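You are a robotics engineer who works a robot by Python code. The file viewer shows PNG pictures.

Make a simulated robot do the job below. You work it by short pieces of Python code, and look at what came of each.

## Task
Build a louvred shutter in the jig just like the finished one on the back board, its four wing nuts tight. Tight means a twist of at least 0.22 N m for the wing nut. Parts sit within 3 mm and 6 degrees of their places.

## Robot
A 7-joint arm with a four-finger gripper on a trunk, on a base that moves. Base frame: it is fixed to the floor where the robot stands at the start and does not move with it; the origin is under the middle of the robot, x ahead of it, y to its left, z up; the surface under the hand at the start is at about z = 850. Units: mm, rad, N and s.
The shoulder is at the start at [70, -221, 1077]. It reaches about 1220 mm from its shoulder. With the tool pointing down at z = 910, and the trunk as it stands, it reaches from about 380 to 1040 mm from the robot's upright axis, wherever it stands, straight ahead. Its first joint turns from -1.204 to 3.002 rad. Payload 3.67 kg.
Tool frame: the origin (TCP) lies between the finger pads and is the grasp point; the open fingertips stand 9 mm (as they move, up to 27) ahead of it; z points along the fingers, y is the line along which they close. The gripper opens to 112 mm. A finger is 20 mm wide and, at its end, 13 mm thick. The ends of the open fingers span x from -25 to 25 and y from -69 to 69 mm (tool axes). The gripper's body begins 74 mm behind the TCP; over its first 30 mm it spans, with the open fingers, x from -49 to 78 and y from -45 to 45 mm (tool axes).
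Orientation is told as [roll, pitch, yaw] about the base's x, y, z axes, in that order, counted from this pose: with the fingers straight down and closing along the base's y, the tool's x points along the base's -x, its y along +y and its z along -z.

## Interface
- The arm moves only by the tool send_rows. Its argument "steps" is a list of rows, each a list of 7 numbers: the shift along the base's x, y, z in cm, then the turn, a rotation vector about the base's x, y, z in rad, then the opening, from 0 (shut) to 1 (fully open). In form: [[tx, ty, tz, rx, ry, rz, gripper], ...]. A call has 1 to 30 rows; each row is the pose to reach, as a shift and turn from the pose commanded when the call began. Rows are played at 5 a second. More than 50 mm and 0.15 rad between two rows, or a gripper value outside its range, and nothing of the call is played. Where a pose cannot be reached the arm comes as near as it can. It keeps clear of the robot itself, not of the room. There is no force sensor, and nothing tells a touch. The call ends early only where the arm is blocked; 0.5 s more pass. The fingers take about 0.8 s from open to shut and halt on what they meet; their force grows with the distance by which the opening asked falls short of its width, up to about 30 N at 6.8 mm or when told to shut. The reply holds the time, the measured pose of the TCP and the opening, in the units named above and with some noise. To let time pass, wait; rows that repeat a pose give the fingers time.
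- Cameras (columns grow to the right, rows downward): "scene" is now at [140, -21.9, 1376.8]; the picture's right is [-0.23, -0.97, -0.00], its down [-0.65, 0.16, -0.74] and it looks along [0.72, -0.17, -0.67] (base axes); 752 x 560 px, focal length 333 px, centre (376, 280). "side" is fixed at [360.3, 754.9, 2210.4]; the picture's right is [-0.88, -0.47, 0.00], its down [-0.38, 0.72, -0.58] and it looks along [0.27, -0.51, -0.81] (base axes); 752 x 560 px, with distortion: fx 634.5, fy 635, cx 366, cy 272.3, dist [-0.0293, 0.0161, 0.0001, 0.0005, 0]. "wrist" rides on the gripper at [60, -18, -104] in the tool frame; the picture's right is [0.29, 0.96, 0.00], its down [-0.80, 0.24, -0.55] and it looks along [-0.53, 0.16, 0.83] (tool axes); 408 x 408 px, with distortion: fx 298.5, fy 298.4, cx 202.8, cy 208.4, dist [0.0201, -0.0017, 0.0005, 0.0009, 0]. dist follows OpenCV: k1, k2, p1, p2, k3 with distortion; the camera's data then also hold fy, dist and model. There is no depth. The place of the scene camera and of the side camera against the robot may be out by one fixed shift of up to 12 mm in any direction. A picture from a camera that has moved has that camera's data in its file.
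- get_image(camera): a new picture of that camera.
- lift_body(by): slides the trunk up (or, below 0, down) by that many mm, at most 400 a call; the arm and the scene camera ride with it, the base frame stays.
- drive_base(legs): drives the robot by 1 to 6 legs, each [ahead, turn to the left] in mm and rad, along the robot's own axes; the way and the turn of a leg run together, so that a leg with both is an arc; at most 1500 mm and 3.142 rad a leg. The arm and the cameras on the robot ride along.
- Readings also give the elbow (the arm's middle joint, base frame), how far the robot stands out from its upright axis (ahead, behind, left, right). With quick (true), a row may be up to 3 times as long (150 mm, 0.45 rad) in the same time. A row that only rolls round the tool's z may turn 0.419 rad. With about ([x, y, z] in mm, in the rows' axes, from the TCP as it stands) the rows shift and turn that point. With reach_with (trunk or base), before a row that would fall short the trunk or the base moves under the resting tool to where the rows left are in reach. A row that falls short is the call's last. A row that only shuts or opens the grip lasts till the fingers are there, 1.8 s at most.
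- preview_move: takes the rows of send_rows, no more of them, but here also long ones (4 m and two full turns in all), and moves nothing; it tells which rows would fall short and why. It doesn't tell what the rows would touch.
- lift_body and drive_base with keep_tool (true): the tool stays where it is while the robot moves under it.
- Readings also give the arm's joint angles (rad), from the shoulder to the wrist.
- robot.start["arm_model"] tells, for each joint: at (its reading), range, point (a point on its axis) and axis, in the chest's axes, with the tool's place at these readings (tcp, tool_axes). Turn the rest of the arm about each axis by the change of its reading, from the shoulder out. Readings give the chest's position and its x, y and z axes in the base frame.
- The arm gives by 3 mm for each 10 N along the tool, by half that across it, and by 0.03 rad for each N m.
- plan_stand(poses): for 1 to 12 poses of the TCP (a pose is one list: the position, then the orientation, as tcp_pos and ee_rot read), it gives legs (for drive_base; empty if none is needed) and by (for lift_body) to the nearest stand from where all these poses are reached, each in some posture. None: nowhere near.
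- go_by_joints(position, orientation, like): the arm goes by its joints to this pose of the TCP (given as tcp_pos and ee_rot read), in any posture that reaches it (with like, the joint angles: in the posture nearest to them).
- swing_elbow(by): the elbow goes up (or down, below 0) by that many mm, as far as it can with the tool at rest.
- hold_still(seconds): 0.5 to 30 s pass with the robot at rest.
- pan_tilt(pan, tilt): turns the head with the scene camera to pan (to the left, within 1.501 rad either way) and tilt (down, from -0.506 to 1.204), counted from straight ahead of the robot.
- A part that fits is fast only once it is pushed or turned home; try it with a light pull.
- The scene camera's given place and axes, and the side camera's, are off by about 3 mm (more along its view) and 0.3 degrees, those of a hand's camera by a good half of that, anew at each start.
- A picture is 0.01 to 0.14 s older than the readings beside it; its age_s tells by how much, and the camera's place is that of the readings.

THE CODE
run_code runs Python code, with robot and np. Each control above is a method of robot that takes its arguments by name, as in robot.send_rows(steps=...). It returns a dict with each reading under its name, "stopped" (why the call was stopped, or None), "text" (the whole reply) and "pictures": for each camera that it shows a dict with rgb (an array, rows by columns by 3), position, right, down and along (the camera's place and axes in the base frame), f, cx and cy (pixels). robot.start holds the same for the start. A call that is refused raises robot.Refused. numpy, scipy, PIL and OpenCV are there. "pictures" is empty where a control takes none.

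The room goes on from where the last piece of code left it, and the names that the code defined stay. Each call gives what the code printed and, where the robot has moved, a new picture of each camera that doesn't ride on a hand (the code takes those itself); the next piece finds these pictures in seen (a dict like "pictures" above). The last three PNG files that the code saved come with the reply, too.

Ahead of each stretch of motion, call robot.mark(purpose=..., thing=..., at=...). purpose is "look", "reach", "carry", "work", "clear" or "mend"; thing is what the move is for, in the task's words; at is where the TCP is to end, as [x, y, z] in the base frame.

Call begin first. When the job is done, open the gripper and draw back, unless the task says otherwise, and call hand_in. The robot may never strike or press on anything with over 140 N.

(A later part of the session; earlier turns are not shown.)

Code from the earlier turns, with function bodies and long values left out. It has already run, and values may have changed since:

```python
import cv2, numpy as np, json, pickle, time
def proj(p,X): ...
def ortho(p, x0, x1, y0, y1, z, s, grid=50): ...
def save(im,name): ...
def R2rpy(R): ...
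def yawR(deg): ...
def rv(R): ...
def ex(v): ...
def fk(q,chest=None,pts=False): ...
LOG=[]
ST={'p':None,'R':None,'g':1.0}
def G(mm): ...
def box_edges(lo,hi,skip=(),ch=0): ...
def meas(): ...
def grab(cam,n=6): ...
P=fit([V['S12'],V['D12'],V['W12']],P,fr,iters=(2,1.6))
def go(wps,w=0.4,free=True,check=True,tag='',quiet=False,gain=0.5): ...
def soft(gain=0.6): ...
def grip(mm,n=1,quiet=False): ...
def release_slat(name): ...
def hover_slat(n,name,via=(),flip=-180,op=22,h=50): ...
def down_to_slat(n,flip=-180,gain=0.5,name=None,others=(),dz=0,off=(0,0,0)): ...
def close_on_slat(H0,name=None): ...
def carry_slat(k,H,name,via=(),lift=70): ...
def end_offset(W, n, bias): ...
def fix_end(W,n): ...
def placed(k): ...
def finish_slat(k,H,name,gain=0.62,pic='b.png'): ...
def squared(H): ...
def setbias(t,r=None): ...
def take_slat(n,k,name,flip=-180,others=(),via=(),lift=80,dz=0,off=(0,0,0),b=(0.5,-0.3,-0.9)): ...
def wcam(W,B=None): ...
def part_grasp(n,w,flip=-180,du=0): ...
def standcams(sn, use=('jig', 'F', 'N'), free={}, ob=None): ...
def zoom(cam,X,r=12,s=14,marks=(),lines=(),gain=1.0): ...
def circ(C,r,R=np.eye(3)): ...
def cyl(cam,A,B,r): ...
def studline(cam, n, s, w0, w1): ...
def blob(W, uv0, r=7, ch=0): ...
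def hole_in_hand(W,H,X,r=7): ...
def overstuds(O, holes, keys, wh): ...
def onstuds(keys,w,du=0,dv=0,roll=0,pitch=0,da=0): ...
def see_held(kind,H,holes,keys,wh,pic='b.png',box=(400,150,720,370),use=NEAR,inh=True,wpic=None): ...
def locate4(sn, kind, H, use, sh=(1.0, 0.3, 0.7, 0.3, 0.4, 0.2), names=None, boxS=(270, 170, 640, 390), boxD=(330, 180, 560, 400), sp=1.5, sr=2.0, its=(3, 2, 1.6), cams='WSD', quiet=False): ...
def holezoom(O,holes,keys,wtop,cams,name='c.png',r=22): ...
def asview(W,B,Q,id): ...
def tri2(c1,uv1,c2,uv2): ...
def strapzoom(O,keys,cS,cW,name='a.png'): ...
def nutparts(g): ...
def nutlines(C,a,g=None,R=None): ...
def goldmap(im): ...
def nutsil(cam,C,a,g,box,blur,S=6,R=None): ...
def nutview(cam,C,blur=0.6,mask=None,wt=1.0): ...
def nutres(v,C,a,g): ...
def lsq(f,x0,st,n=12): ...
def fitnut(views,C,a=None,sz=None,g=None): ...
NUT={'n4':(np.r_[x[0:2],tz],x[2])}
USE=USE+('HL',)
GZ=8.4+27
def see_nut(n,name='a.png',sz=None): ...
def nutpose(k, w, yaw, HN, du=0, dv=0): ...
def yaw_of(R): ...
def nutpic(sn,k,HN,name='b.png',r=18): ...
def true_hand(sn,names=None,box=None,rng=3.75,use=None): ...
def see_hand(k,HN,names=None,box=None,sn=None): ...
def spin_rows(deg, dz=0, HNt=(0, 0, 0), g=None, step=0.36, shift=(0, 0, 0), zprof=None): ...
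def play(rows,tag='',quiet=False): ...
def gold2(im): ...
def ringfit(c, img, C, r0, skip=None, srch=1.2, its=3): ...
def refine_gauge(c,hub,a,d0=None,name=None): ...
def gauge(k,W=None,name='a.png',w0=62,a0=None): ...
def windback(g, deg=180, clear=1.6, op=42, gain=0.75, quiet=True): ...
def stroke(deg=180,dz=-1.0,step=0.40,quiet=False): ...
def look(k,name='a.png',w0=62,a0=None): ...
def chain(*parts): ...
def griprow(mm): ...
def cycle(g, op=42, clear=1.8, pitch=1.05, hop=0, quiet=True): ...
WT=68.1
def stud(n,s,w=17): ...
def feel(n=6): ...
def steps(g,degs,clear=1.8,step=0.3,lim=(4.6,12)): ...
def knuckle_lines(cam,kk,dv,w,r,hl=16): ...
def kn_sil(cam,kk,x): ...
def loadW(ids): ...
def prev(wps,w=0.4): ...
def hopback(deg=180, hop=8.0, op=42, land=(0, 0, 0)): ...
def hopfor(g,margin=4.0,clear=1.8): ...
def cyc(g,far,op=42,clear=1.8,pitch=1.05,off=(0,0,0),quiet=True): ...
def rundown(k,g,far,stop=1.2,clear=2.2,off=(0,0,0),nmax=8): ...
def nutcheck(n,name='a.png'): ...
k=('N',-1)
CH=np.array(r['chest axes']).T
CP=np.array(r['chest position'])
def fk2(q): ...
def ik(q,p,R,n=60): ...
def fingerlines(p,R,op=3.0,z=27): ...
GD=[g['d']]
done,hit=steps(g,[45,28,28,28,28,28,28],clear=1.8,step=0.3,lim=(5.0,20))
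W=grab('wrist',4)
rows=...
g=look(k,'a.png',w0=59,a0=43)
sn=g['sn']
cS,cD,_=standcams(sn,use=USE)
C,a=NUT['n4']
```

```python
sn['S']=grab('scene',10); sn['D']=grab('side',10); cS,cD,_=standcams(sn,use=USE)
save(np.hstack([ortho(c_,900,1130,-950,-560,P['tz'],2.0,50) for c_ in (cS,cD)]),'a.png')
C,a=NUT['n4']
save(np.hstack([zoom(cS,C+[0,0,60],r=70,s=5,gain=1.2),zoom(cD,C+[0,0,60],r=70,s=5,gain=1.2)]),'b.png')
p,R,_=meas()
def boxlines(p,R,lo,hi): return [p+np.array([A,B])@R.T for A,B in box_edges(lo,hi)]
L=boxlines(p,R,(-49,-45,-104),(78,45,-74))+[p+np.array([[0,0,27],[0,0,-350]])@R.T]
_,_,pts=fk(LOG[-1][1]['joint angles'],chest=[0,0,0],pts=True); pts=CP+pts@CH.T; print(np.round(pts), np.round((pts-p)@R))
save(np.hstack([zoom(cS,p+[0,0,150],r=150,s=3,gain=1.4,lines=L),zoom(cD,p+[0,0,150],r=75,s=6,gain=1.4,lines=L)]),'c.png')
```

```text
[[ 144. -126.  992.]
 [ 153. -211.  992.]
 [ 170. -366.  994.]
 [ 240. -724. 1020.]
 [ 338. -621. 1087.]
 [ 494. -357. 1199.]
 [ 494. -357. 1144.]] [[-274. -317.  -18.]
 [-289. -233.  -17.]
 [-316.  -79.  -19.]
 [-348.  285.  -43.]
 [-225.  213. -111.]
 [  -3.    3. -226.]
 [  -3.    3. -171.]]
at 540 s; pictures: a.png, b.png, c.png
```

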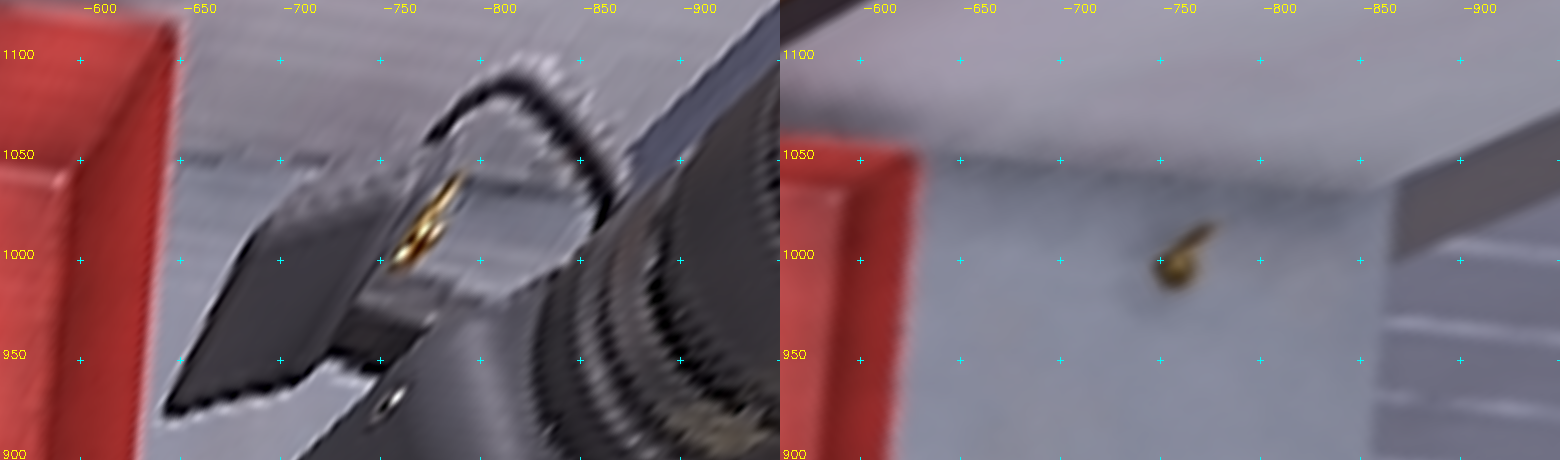

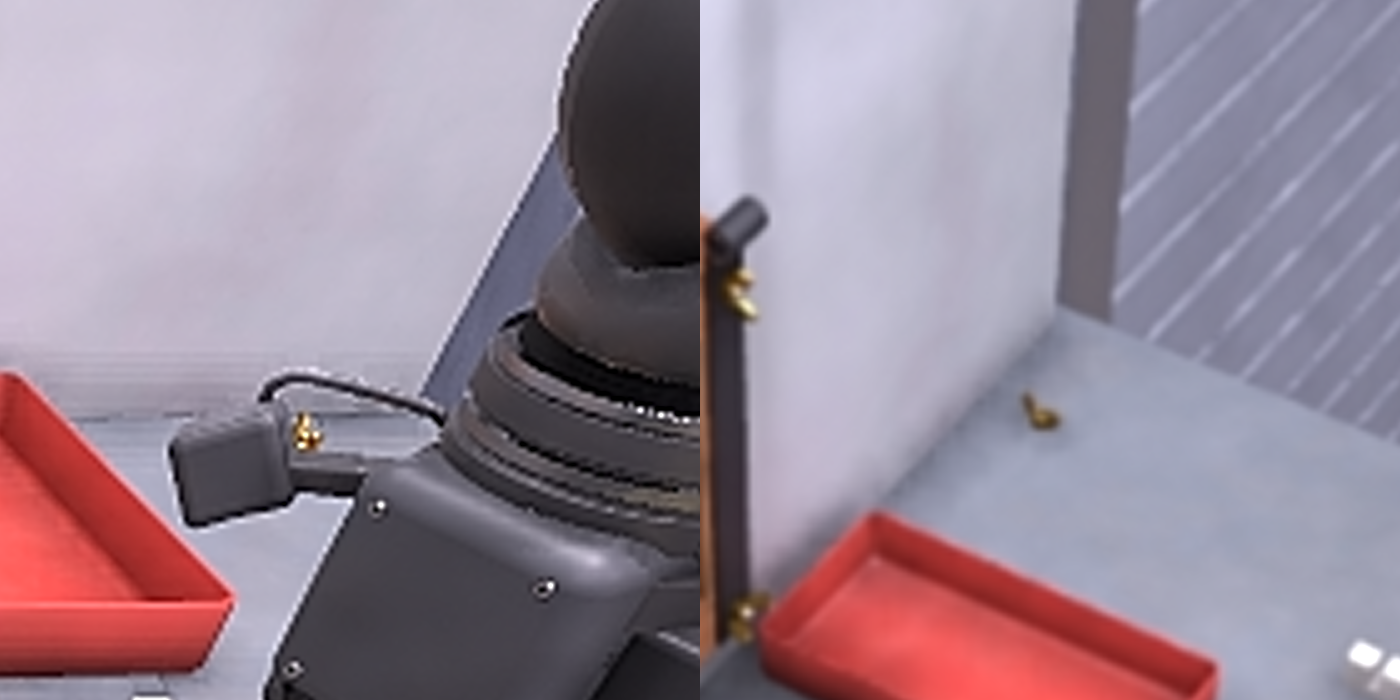

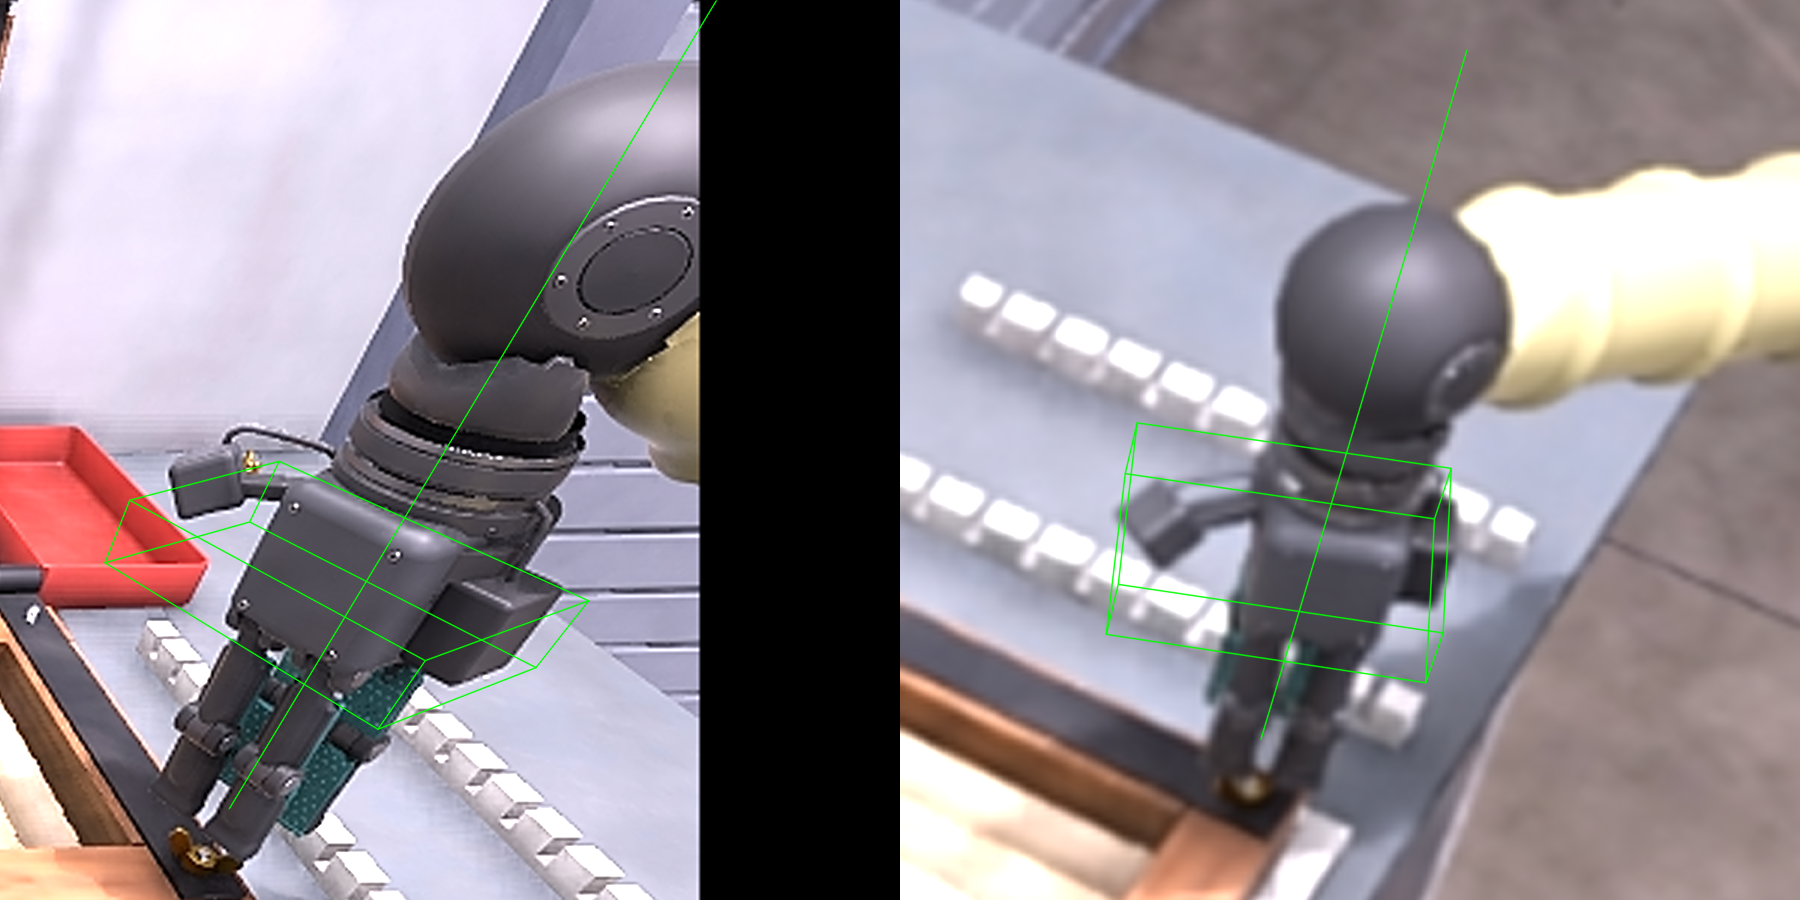

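```python
nb=np.array([np.cos(np.radians(-5.79)),np.sin(np.radians(-5.79)),0]); tb=np.array([-nb[1],nb[0],0]); B0=np.array([1041.8,-753,P['tz']])
im=np.ascontiguousarray(np.clip(cv2.resize(cD['rgb'],None,fx=2,fy=2,interpolation=cv2.INTER_CUBIC),0,255).astype(np.uint8))
for s_ in (-108,1245):
    q=proj(cD,np.array([B0+tb*s_+[0,0,z] for z in np.linspace(0,700,15)]))*2+.5; cv2.polylines(im,[np.round(q).astype(np.int32)],False,(0,255,0),1)
q=proj(cD,np.array([B0+tb*s_ for s_ in np.linspace(-108,1245,15)]))*2+.5; cv2.polylines(im,[np.round(q).astype(np.int32)],False,(0,255,0),1)
save(im[:850,:1000],'a.png')
def leanR(yaw,th): 
    R=yawR(yaw); return ex(R[:,1]*np.radians(-th))@R
Rl=leanR(-35,12); print('tool z',np.round(Rl[:,2],3),'tool x',np.round(Rl[:,0],3))
C,a=NUT['n4']; soft(0.8); p0=ST['p'].copy()
def gap(p,R):
    pts=[[x,y,z] for x in(-49,) for y in(-27,27) for z in(-74,-120)]+[[x,y,z] for x in(-33,33) for y in(-46,46) for z in(-60,-125)]+[[x,y,z] for x in(-27,27) for y in(-42,42) for z in(-20,)]+[[78,y,z] for y in(-45,10) for z in(-85,-125)]
    X=p+np.array(pts,float)@R.T; return min(((B0-X)@nb).min(),(B0-(p+R@[0,0,-226]))@nb-49,(B0-(p+R@[0,0,-140]))@nb-46)
for th in (12,15):
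  for Y in (-20,-28,-35,-42,-50):
    R=leanR(Y,th); pg=C+[0,0,10.0]-R@[0,0,27]
    t_=prev([(np.array([600,-470,990.]),yawR(-130),G(25),230),(pg+[-50,30,60],leanR(Y-5,th),G(25),230),(pg+[0,0,28],R,G(25),100),(pg,R,G(25),50)])['text']
    print(th,Y,'gap %.1f'%gap(pg,R),np.round(ik([1.83,1.02,1.47,1.43,1.68,1.71,-2.0],pg,R),2),t_[:150])
```

```text
tool z [ 0.17 -0.12 -0.98] tool x [-0.8   0.56 -0.21]
12 -20 gap 15.3 [ 1.77  1.04  1.46  0.76  1.56  1.48 -2.98] every row is in reach
12 -28 gap 12.9 [ 1.77  1.04  1.45  0.76  1.54  1.48 -2.83] every row is in reach
12 -35 gap 11.3 [ 1.78  1.03  1.44  0.76  1.52  1.49 -2.7 ] every row is in reach
12 -42 gap 9.4 [ 1.78  1.02  1.43  0.76  1.5   1.5  -2.58] every row is in reach
12 -50 gap 5.8 [ 1.78  1.01  1.42  0.75  1.49  1.51 -2.44] every row is in reach
15 -20 gap 20.9 [ 1.77  1.08  1.47  0.83  1.54  1.43 -2.94] every row is in reach
15 -28 gap 18.2 [ 1.78  1.08  1.45  0.84  1.51  1.44 -2.79] every row is in reach
15 -35 gap 15.4 [ 1.78  1.07  1.44  0.84  1.49  1.45 -2.66] every row is in reach
15 -42 gap 12.0 [ 1.79  1.06  1.43  0.84  1.47  1.46 -2.53] every row is in reach
15 -50 gap 8.8 [ 1.79  1.04  1.42  0.83  1.45  1.48 -2.39] every row is in reach
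at 540 s; pictures: scene, side, a.png
```

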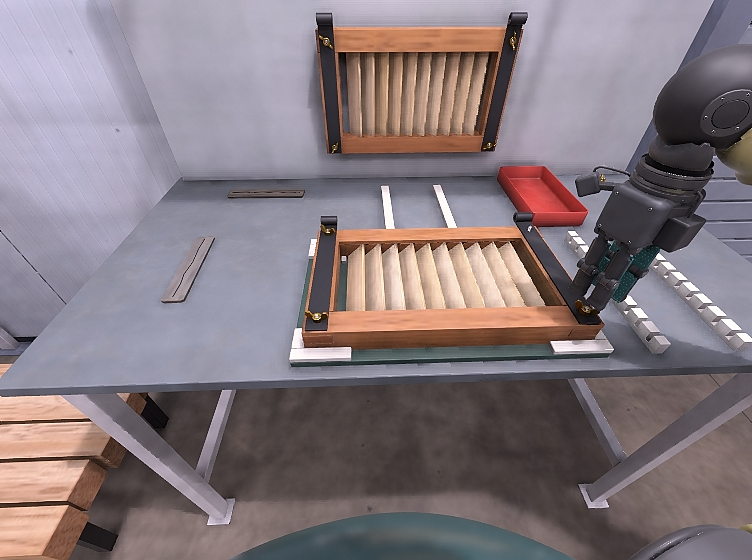

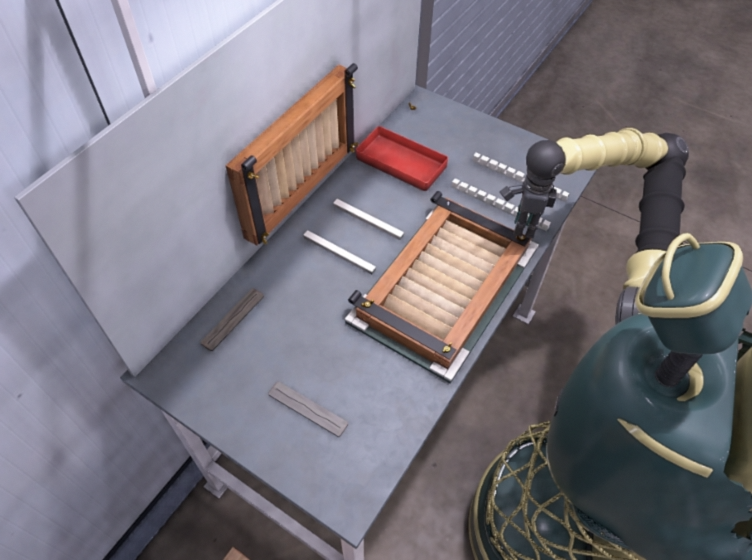

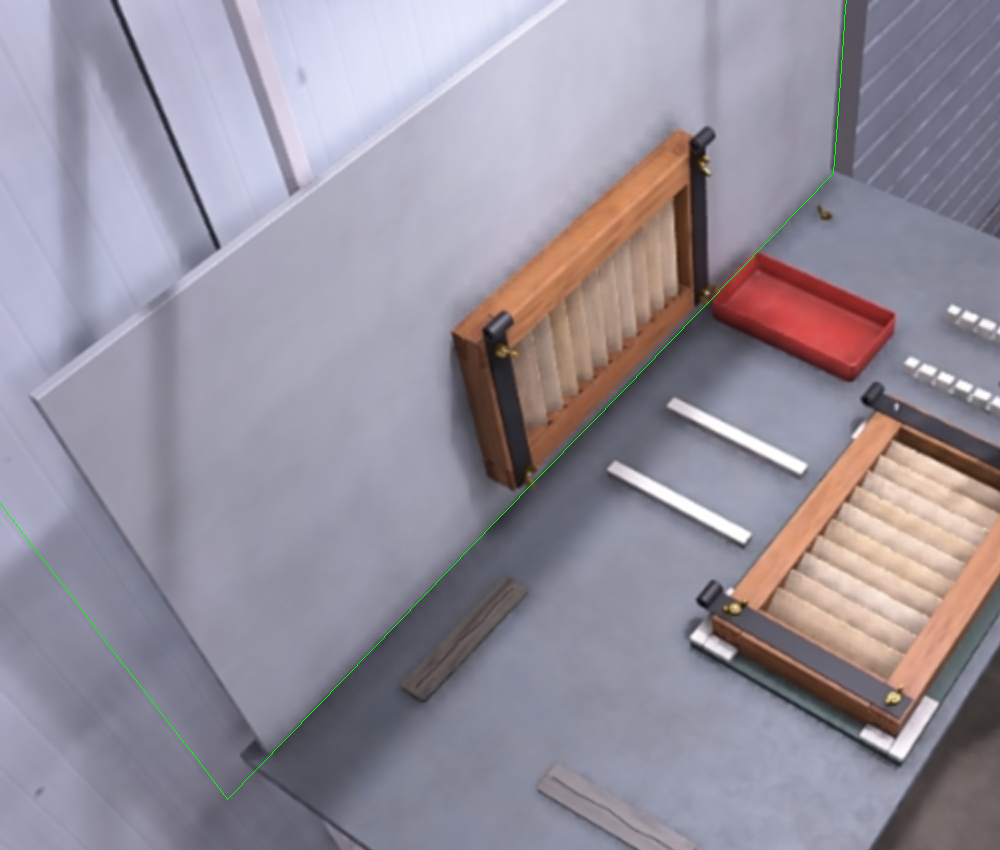

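```python
n='n4'; C,a=NUT[n]; C=np.array([993.5,-752.6,P['tz']]); NUT[n]=(C,a)
setbias([-2.6,3.8,-1.3]); p0=ST['p'].copy()
YL=-29.0; TH=14.0; Rl=leanR(YL,TH); pg=C+[0,0,10.2]-Rl@[0,0,27]; hov=pg-Rl@[0,0,28]
print(gap(pg,Rl),gap(hov,Rl),pg,hov)
robot.mark(purpose='reach',thing='wing nut',at=[float(v) for v in np.round(pg,1)])
go([(np.array([560,-420,985.]),yawR(-141),G(25),230),(hov+[-60,36,42],leanR(YL-12,TH-1),G(25),230),(hov+[-10,6,10],Rl,G(25),150),(hov,Rl,G(25),60)],w=0.4)
grab('wrist',2)
C2,a2,t=see_nut(n,'a.png')
W=grab('wrist',4); c=wcam(W); im=np.ascontiguousarray(np.clip(cv2.resize(W['rgb'],None,fx=2,fy=2,interpolation=cv2.INTER_CUBIC),0,255).astype(np.uint8))
q=proj(c,np.array([B0+tb*s_ for s_ in np.linspace(-100,100,15)]))*2+.5; cv2.polylines(im,[np.round(q).astype(np.int32)],False,(0,255,0),1); save(im,'b.png')
print(LOG[-1][1]['chest axes'],LOG[-1][1]['chest position'])
```

```text
16.21320287853616 22.438788024931643 [ 987.79 -749.43  885.81] [ 981.86 -746.15  912.97]
t=545.1 tcp [ 981.85 -746.44  913.72] rpy [ -0.2  -13.41 -29.15] open 25.2 | err [-0.01 -0.29  0.74] mm [ 2.  10.6 -3.5] mrad q [ 2.04  1.01  0.98  0.82  1.78  1.38 -2.79] 
   vs sum of rows [-0.39 -1.86  0.34] [-1.9  5.2 -7.2] trunk -437.0
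n4 at [ 994.1 -753.9  849.4] 160.1 moved [ 0.6 -1.3  0. ] | in tool [ 1.01 -0.31 65.87] wings - hand 9.2 cost 19.8
[[0.9949, 0.1013, -0.0004], [-0.1013, 0.9948, 0.0066], [0.001, -0.0066, 1.0]] [60.8, -2.8, 993.1]
at 545 s; pictures: scene, side, a.png, b.png
```

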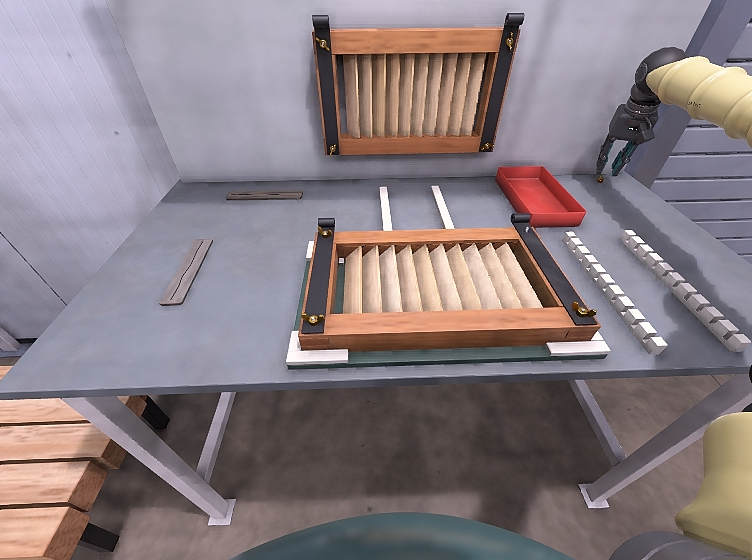

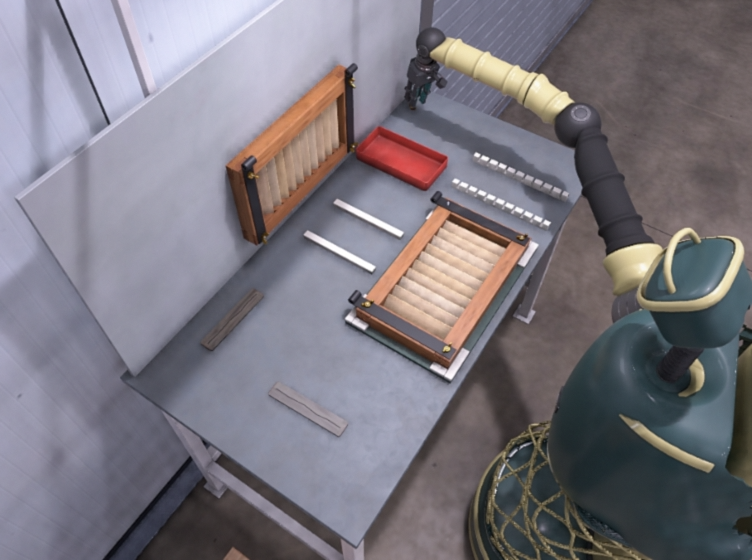

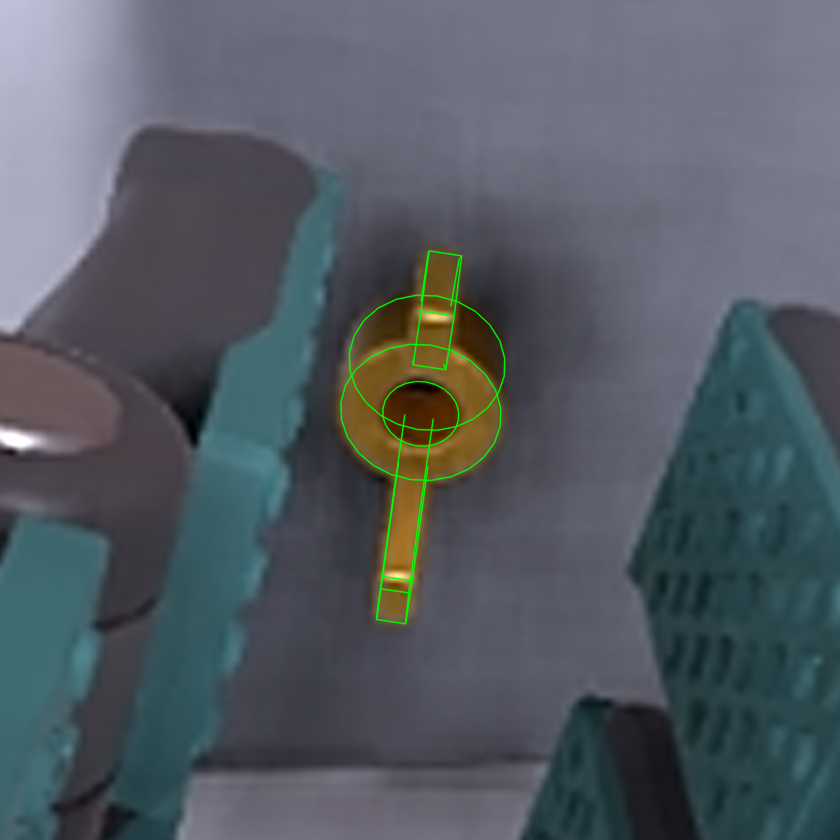

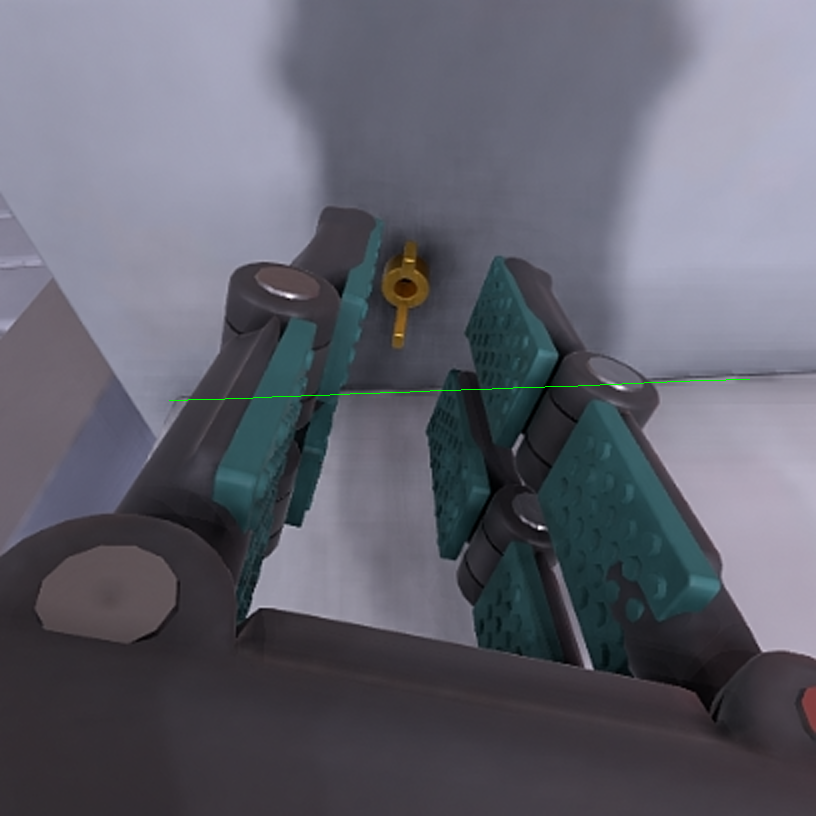

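```python
NUT[n]=(C2,a2); soft(0.7); YL=-26.0; Rl=leanR(YL,TH); pg=C2+[0,0,9.6]-Rl@[0,0,27]
go([(pg-Rl@[0,0,8],Rl,G(25),70),(pg,Rl,G(25),35)],w=0.3,free=False)
tf,tfree,pose0=nutcheck(n)
p,R=pose0; print('fingertip middle over the table',np.round((p+R@[0,0,27])-C2,1),'gap',gap(p,R))
```

```text
t=547.2 tcp [ 985.72 -750.01  886.09] rpy [ -0.   -14.12 -26.11] open 25.2 | err [-2.49  0.99  0.88] mm [-0.9 -1.8 -2. ] mrad q [ 2.    1.02  0.98  0.82  1.79  1.33 -2.85] 
   vs sum of rows [-2.88 -0.78  0.99] [-3.5  0.  -8.2] trunk -437.0
fixed z [ 2.15 -0.56 37.28] 26.8 free [ 3.18 -0.89 34.86] 24.5 wings - hand 6.1
fingertip middle over the table [-2.4  1.  10.5] gap 19.082843139934102
at 547 s; pictures: scene, side, a.png
```

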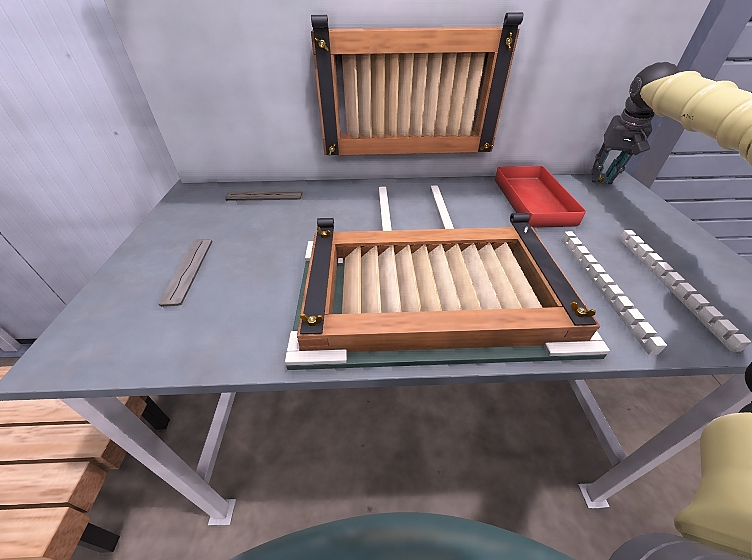

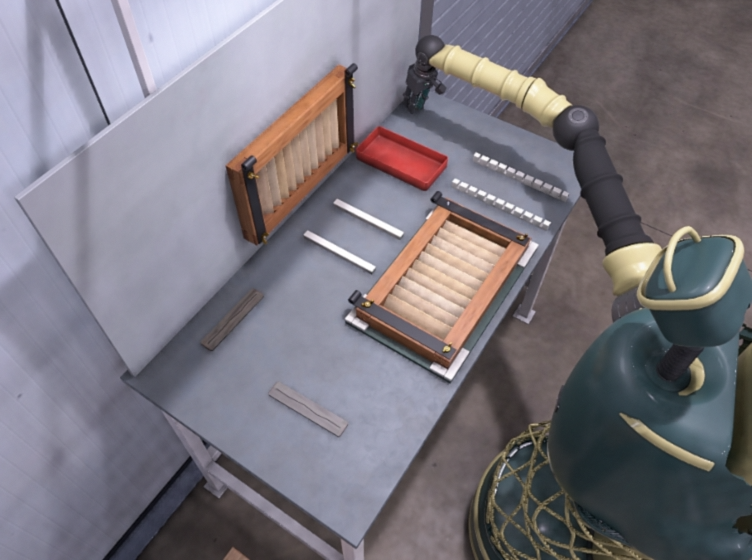

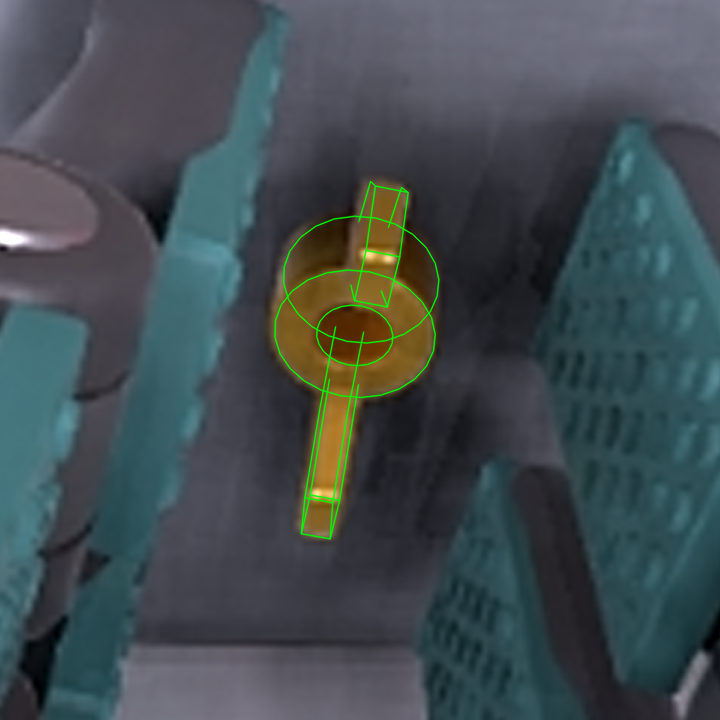

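```python
r=grip(0)
pA,RA,_=meas()
W=grab('wrist',3); S=grab('scene',6); 
save(np.hstack([cv2.resize(W['rgb'],(612,612),interpolation=cv2.INTER_CUBIC),cv2.resize(zoom(S,C2+[0,0,15],r=24,s=12,gain=1.3),(612,612))]),'a.png')
```

```text
t=548.5 tcp [ 987.23 -750.07  885.27] rpy [ -0.03 -14.32 -25.95] open 3.4 q [ 1.99  1.02  0.99  0.8   1.8   1.33 -2.86]
at 548 s; pictures: scene, side, a.png
```

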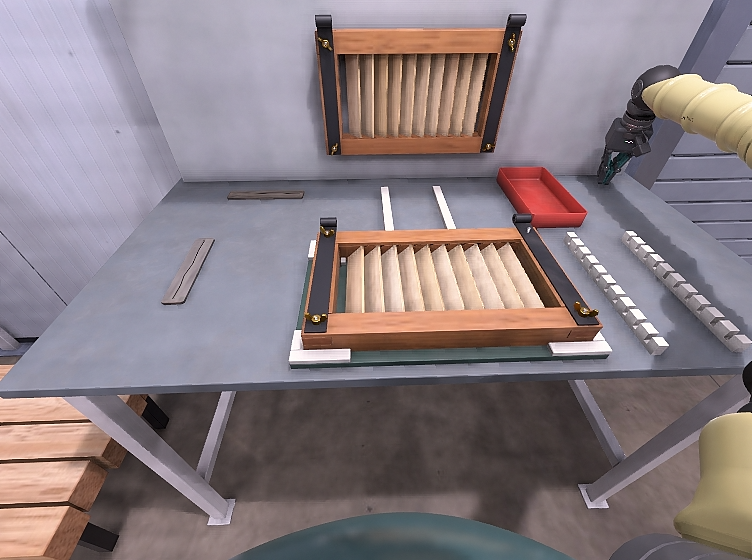

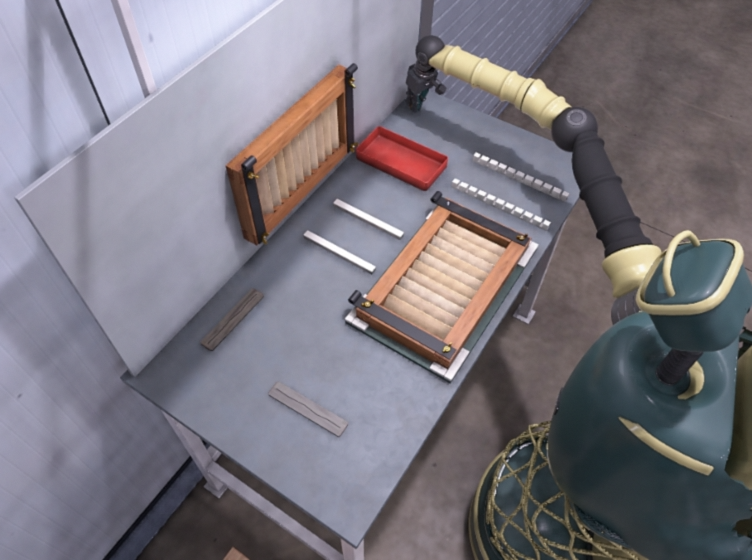

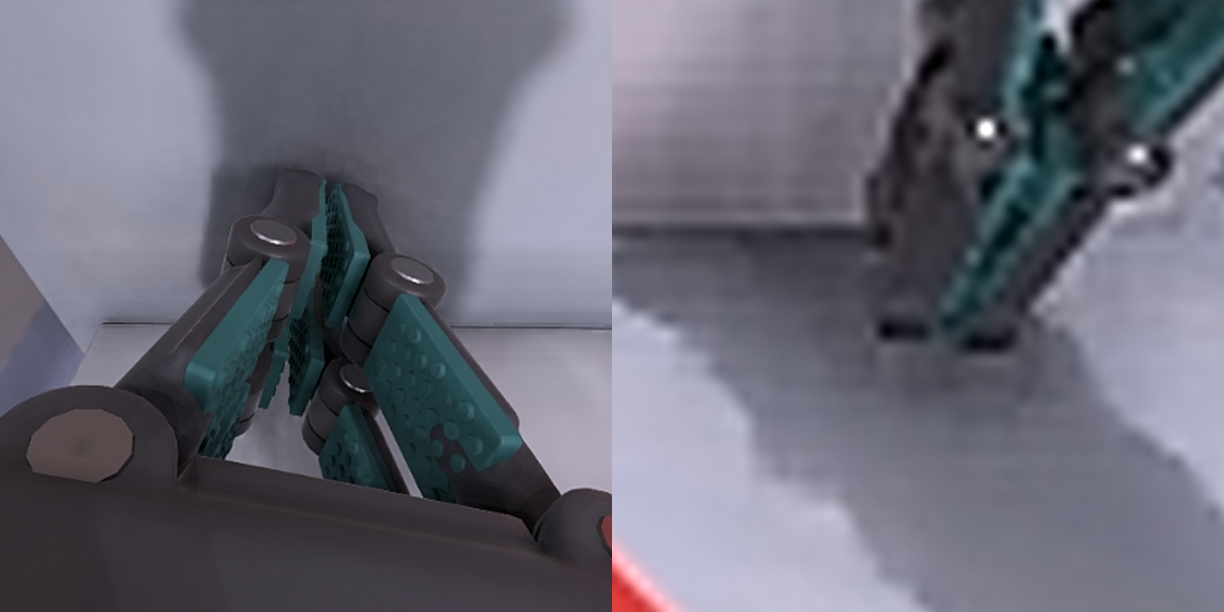

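```python
dv=70*np.array([np.cos(np.radians(154)),np.sin(np.radians(154)),0]); pB=pA+dv
robot.mark(purpose='carry',thing='wing nut',at=[float(v) for v in np.round(pB,1)])
soft(0.5)
go([(pA+dv*0.05+[0,0,7],RA,0,50),(pB-dv*0.05+[0,0,7],RA,0,110),(pB+[0,0,-0.4],RA,0,25)],w=0.3,free=False)
p,R,_=meas(); print('against the pick: height %.2f'%((p+R@[2,0,38])-(pA+RA@[2,0,38]))[2],np.round(rv(R@RA.T)*1000,1),LOG[-1][1]['opening'],LOG[-1][1]['chest axes'][2])
```

```text
t=550.3 tcp [ 923.99 -719.77  885.42] rpy [ -0.1  -14.23 -26.13] open 3.4 | err [-0.32 -0.39  0.55] mm [-0.4  2.  -3.4] mrad q [ 2.15  1.19  0.95  1.17  1.66  1.36 -2.66] 
   vs sum of rows [-1.2  -1.7   0.69] [-4.4  1.4 -9.2] trunk -437.0
against the pick: height 0.13 [-0.4  2.  -3.4] 3.4 [0.0012, -0.0103, 0.9999]
at 550 s; pictures: scene, side
```

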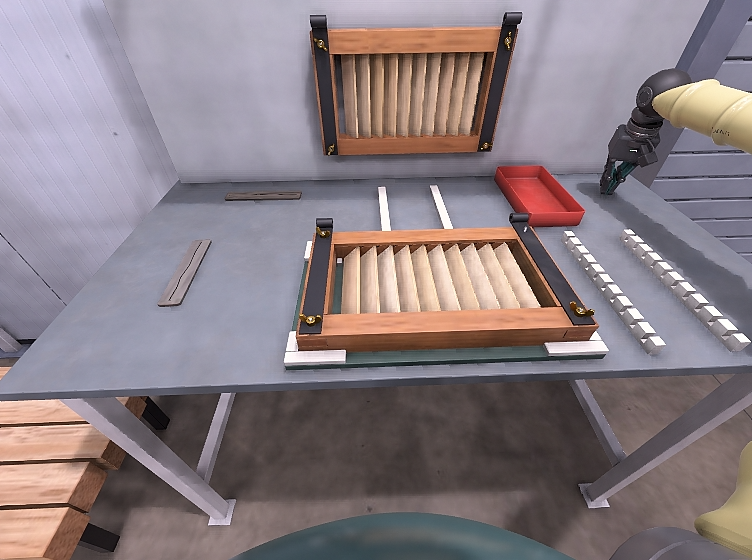

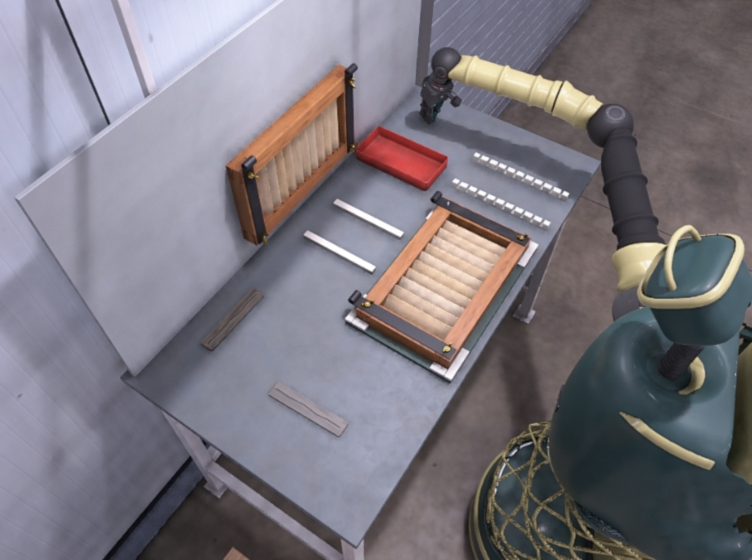

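```python
D=np.r_[(p+R@[2.2,0,37.5])[:2],P['tz']]; NUT[n]=(D,154.0)
robot.mark(purpose='reach',thing='wing nut',at=[float(v) for v in np.round(D+[0,0,GZ],1)])
grip(25,quiet=True); soft(0.7)
Ru=yawR(-26); pu=D+[0,0,GZ+0.2]; Rm=leanR(-26,7); pm=D+[0,0,11.0]-Rm@[0,0,27]
go([(pm,Rm,G(25),40,0.35),(pu,Ru,G(25),40,0.35)],w=0.3,free=False)
tf,tfree,pose0=nutcheck(n)
print(LOG[-1][1]['chest axes'][2])
```

```text
t=554.0 tcp [ 932.   -724.07  883.46] rpy [  0.13   0.18 -25.96] open 24.6 | err [ 1.68 -1.11 -1.55] mm [3.4 1.8 0.6] mrad q [ 2.02  1.03  0.96  0.84  1.88  1.57 -2.85] 
   vs sum of rows [ 0.27 -2.15 -1.36] [ 0.6  3.  -0.3] trunk -437.0
fixed z [ 0.8   1.48 34.05] 72.4 free [ 2.69  0.81 29.8 ] 63.0 wings - hand 0.1
[0.0009, -0.0047, 1.0]
at 554 s; pictures: scene, side, a.png
```

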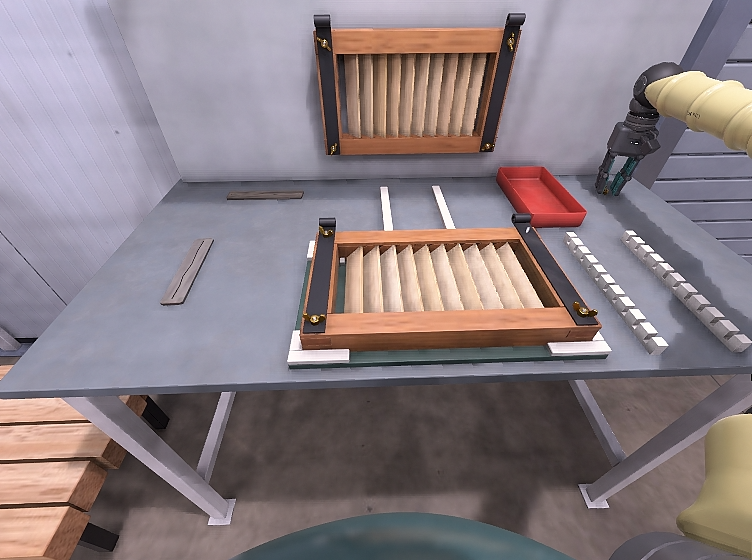

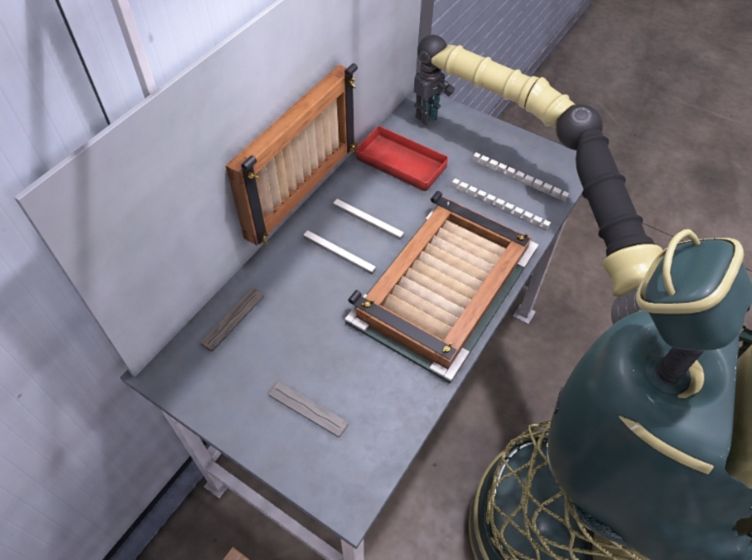

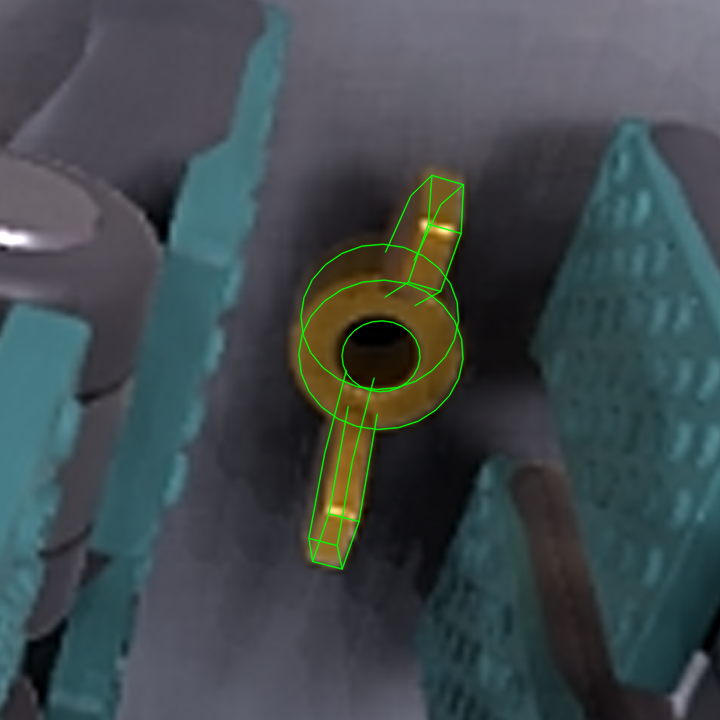

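```python
p,R=pose0; sh=(R@np.array([0.2,0.8,0])+[0,0,0.6])/10
r=play(np.array([np.r_[sh,0,0,0,G(25)],np.r_[sh,0,0,0,0.0]]))
p1,R1,_=meas(); dd=R.T@(p1-p); print('hand moved in tool',np.round(dd,2),LOG[-1][1]['chest axes'][2])
k=('F',-1); HN=(np.diag([1.,-1,-1]),np.array([0.45-dd[0],0,35.2-dd[2]])); print(HN[1])
p0=ST['p'].copy()
for Y in (10,20,30):
    pt,Rt=nutpose(k,WT+4,Y,HN)
    wps=[(p0+[0,0,25],None,0,90),(np.array([860,-640,965.]),yawR(-22),0,230),(pt+[8,-25,16],yawR(Y),0,230),(pt,Rt,0,35)]
    print(Y,np.round(ik([1.84,1.43,1.65,2.19,1.8,1.83,-2.15],pt,Rt),2),prev(wps)['text'][:200])
```

```text
t=555.3 tcp [ 931.72 -721.    885.76] rpy [  0.16   0.19 -25.95] open 3.3 | err [1.22 1.15 0.15] mm [3.9 1.7 0.9] mrad q [ 2.04  1.04  0.96  0.86  1.87  1.57 -2.84] 
hand moved in tool [ 1.61  2.64 -2.29] [0.0011, -0.0076, 1.0]
[-1.16  0.   37.49]
10 [ 1.84  1.3   1.65  1.98  1.77  1.85 -2.51] every row is in reach
20 [ 1.83  1.3   1.66  1.98  1.77  1.85 -2.68] every row is in reach
30 [ 1.83  1.3   1.66  1.98  1.77  1.85 -2.86] every row is in reach
at 555 s; pictures: scene, side
```

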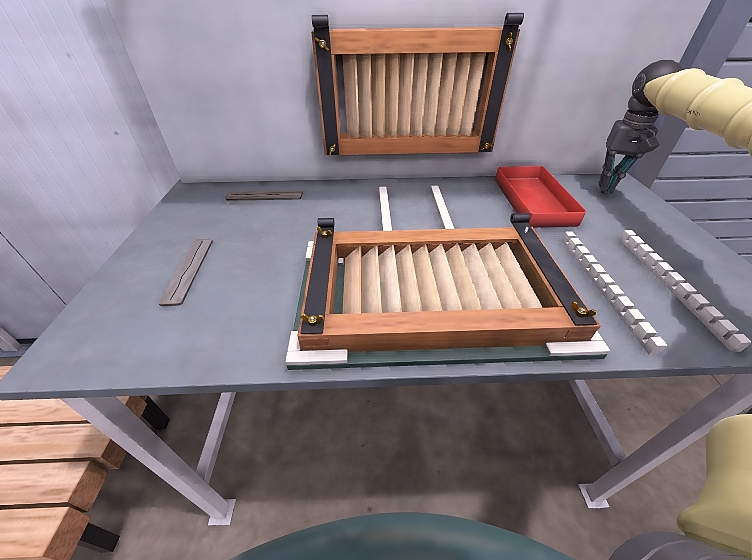

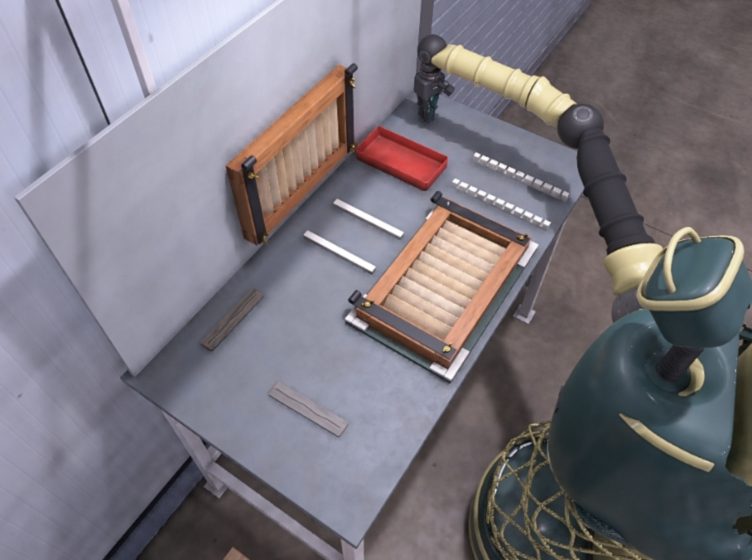

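```python
HN=(HN[0],np.array([-0.7,0,37.6])); Y0=20.0
robot.mark(purpose='carry',thing='wing nut',at=[float(v) for v in np.round(nutpose(k,WT-3,Y0,HN)[0],1)])
soft(0.6); setbias([-0.5,1.0,0.3]); p0=ST['p'].copy()
pt,Rt=nutpose(k,WT+4.5,Y0,HN)
go([(p0+[0,0,25],None,0,90),(np.array([860,-640,968.]),yawR(-20),0,230),(pt+[6,-22,17],yawR(Y0-2),0,230),(pt+[0,0,7],Rt,0,70),(pt,Rt,0,30)],w=0.4)
BX=(430,130,700,330)
sn,o=see_hand(k,HN,names=('a.png',None,None))
def twopic(k,HN,name='b.png',rS=18,rD=12):
    s_=dict(sn); s_['S']=grab('scene',10); s_['D']=grab('side',12); cS,cD,_=standcams(s_,use=USE); p,R,_=meas(); X=stud(*k,58); rows=[]
    for c_,r_ in((cS,rS),(cD,rD)):
        L=nutlines(p+R@HN[1],yaw_of(R))+cyl(c_,stud(*k,46),stud(*k,56.3),3)+fingerlines(p,R)
        rows.append(np.hstack([cv2.resize(zoom(c_,X,r=r_,s=int(300/r_),gain=1.7,lines=L_),(600,600)) for L_ in([],L)]))
    save(np.vstack(rows),name); return cS,cD
cS,cD=twopic(k,HN)
print(LOG[-1][1]['chest axes'][2])
```

```text
t=559.6 tcp [ 710.17 -375.55  960.15] rpy [-0.08 -0.16 19.73] open 3.3 | err [-1.07  0.88  0.54] mm [-0.4 -3.2 -4.8] mrad q [ 2.39  1.26  1.01  1.97  1.87  1.7  -2.73] 
   vs sum of rows [-1.75  0.53  0.82] [-2.2 -2.  -5.2] trunk -437.0
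bias [ 1.04  0.22 -0.35] sd [0.25 0.23 0.27] | nut - stud u,v [ 0.07 -0.58] underside w 72.49 lean [-0.12 -0.19] yaw 19.6 open 3.3
[0.0003, -0.0007, 1.0]
at 560 s; pictures: scene, side, a.png, b.png
```

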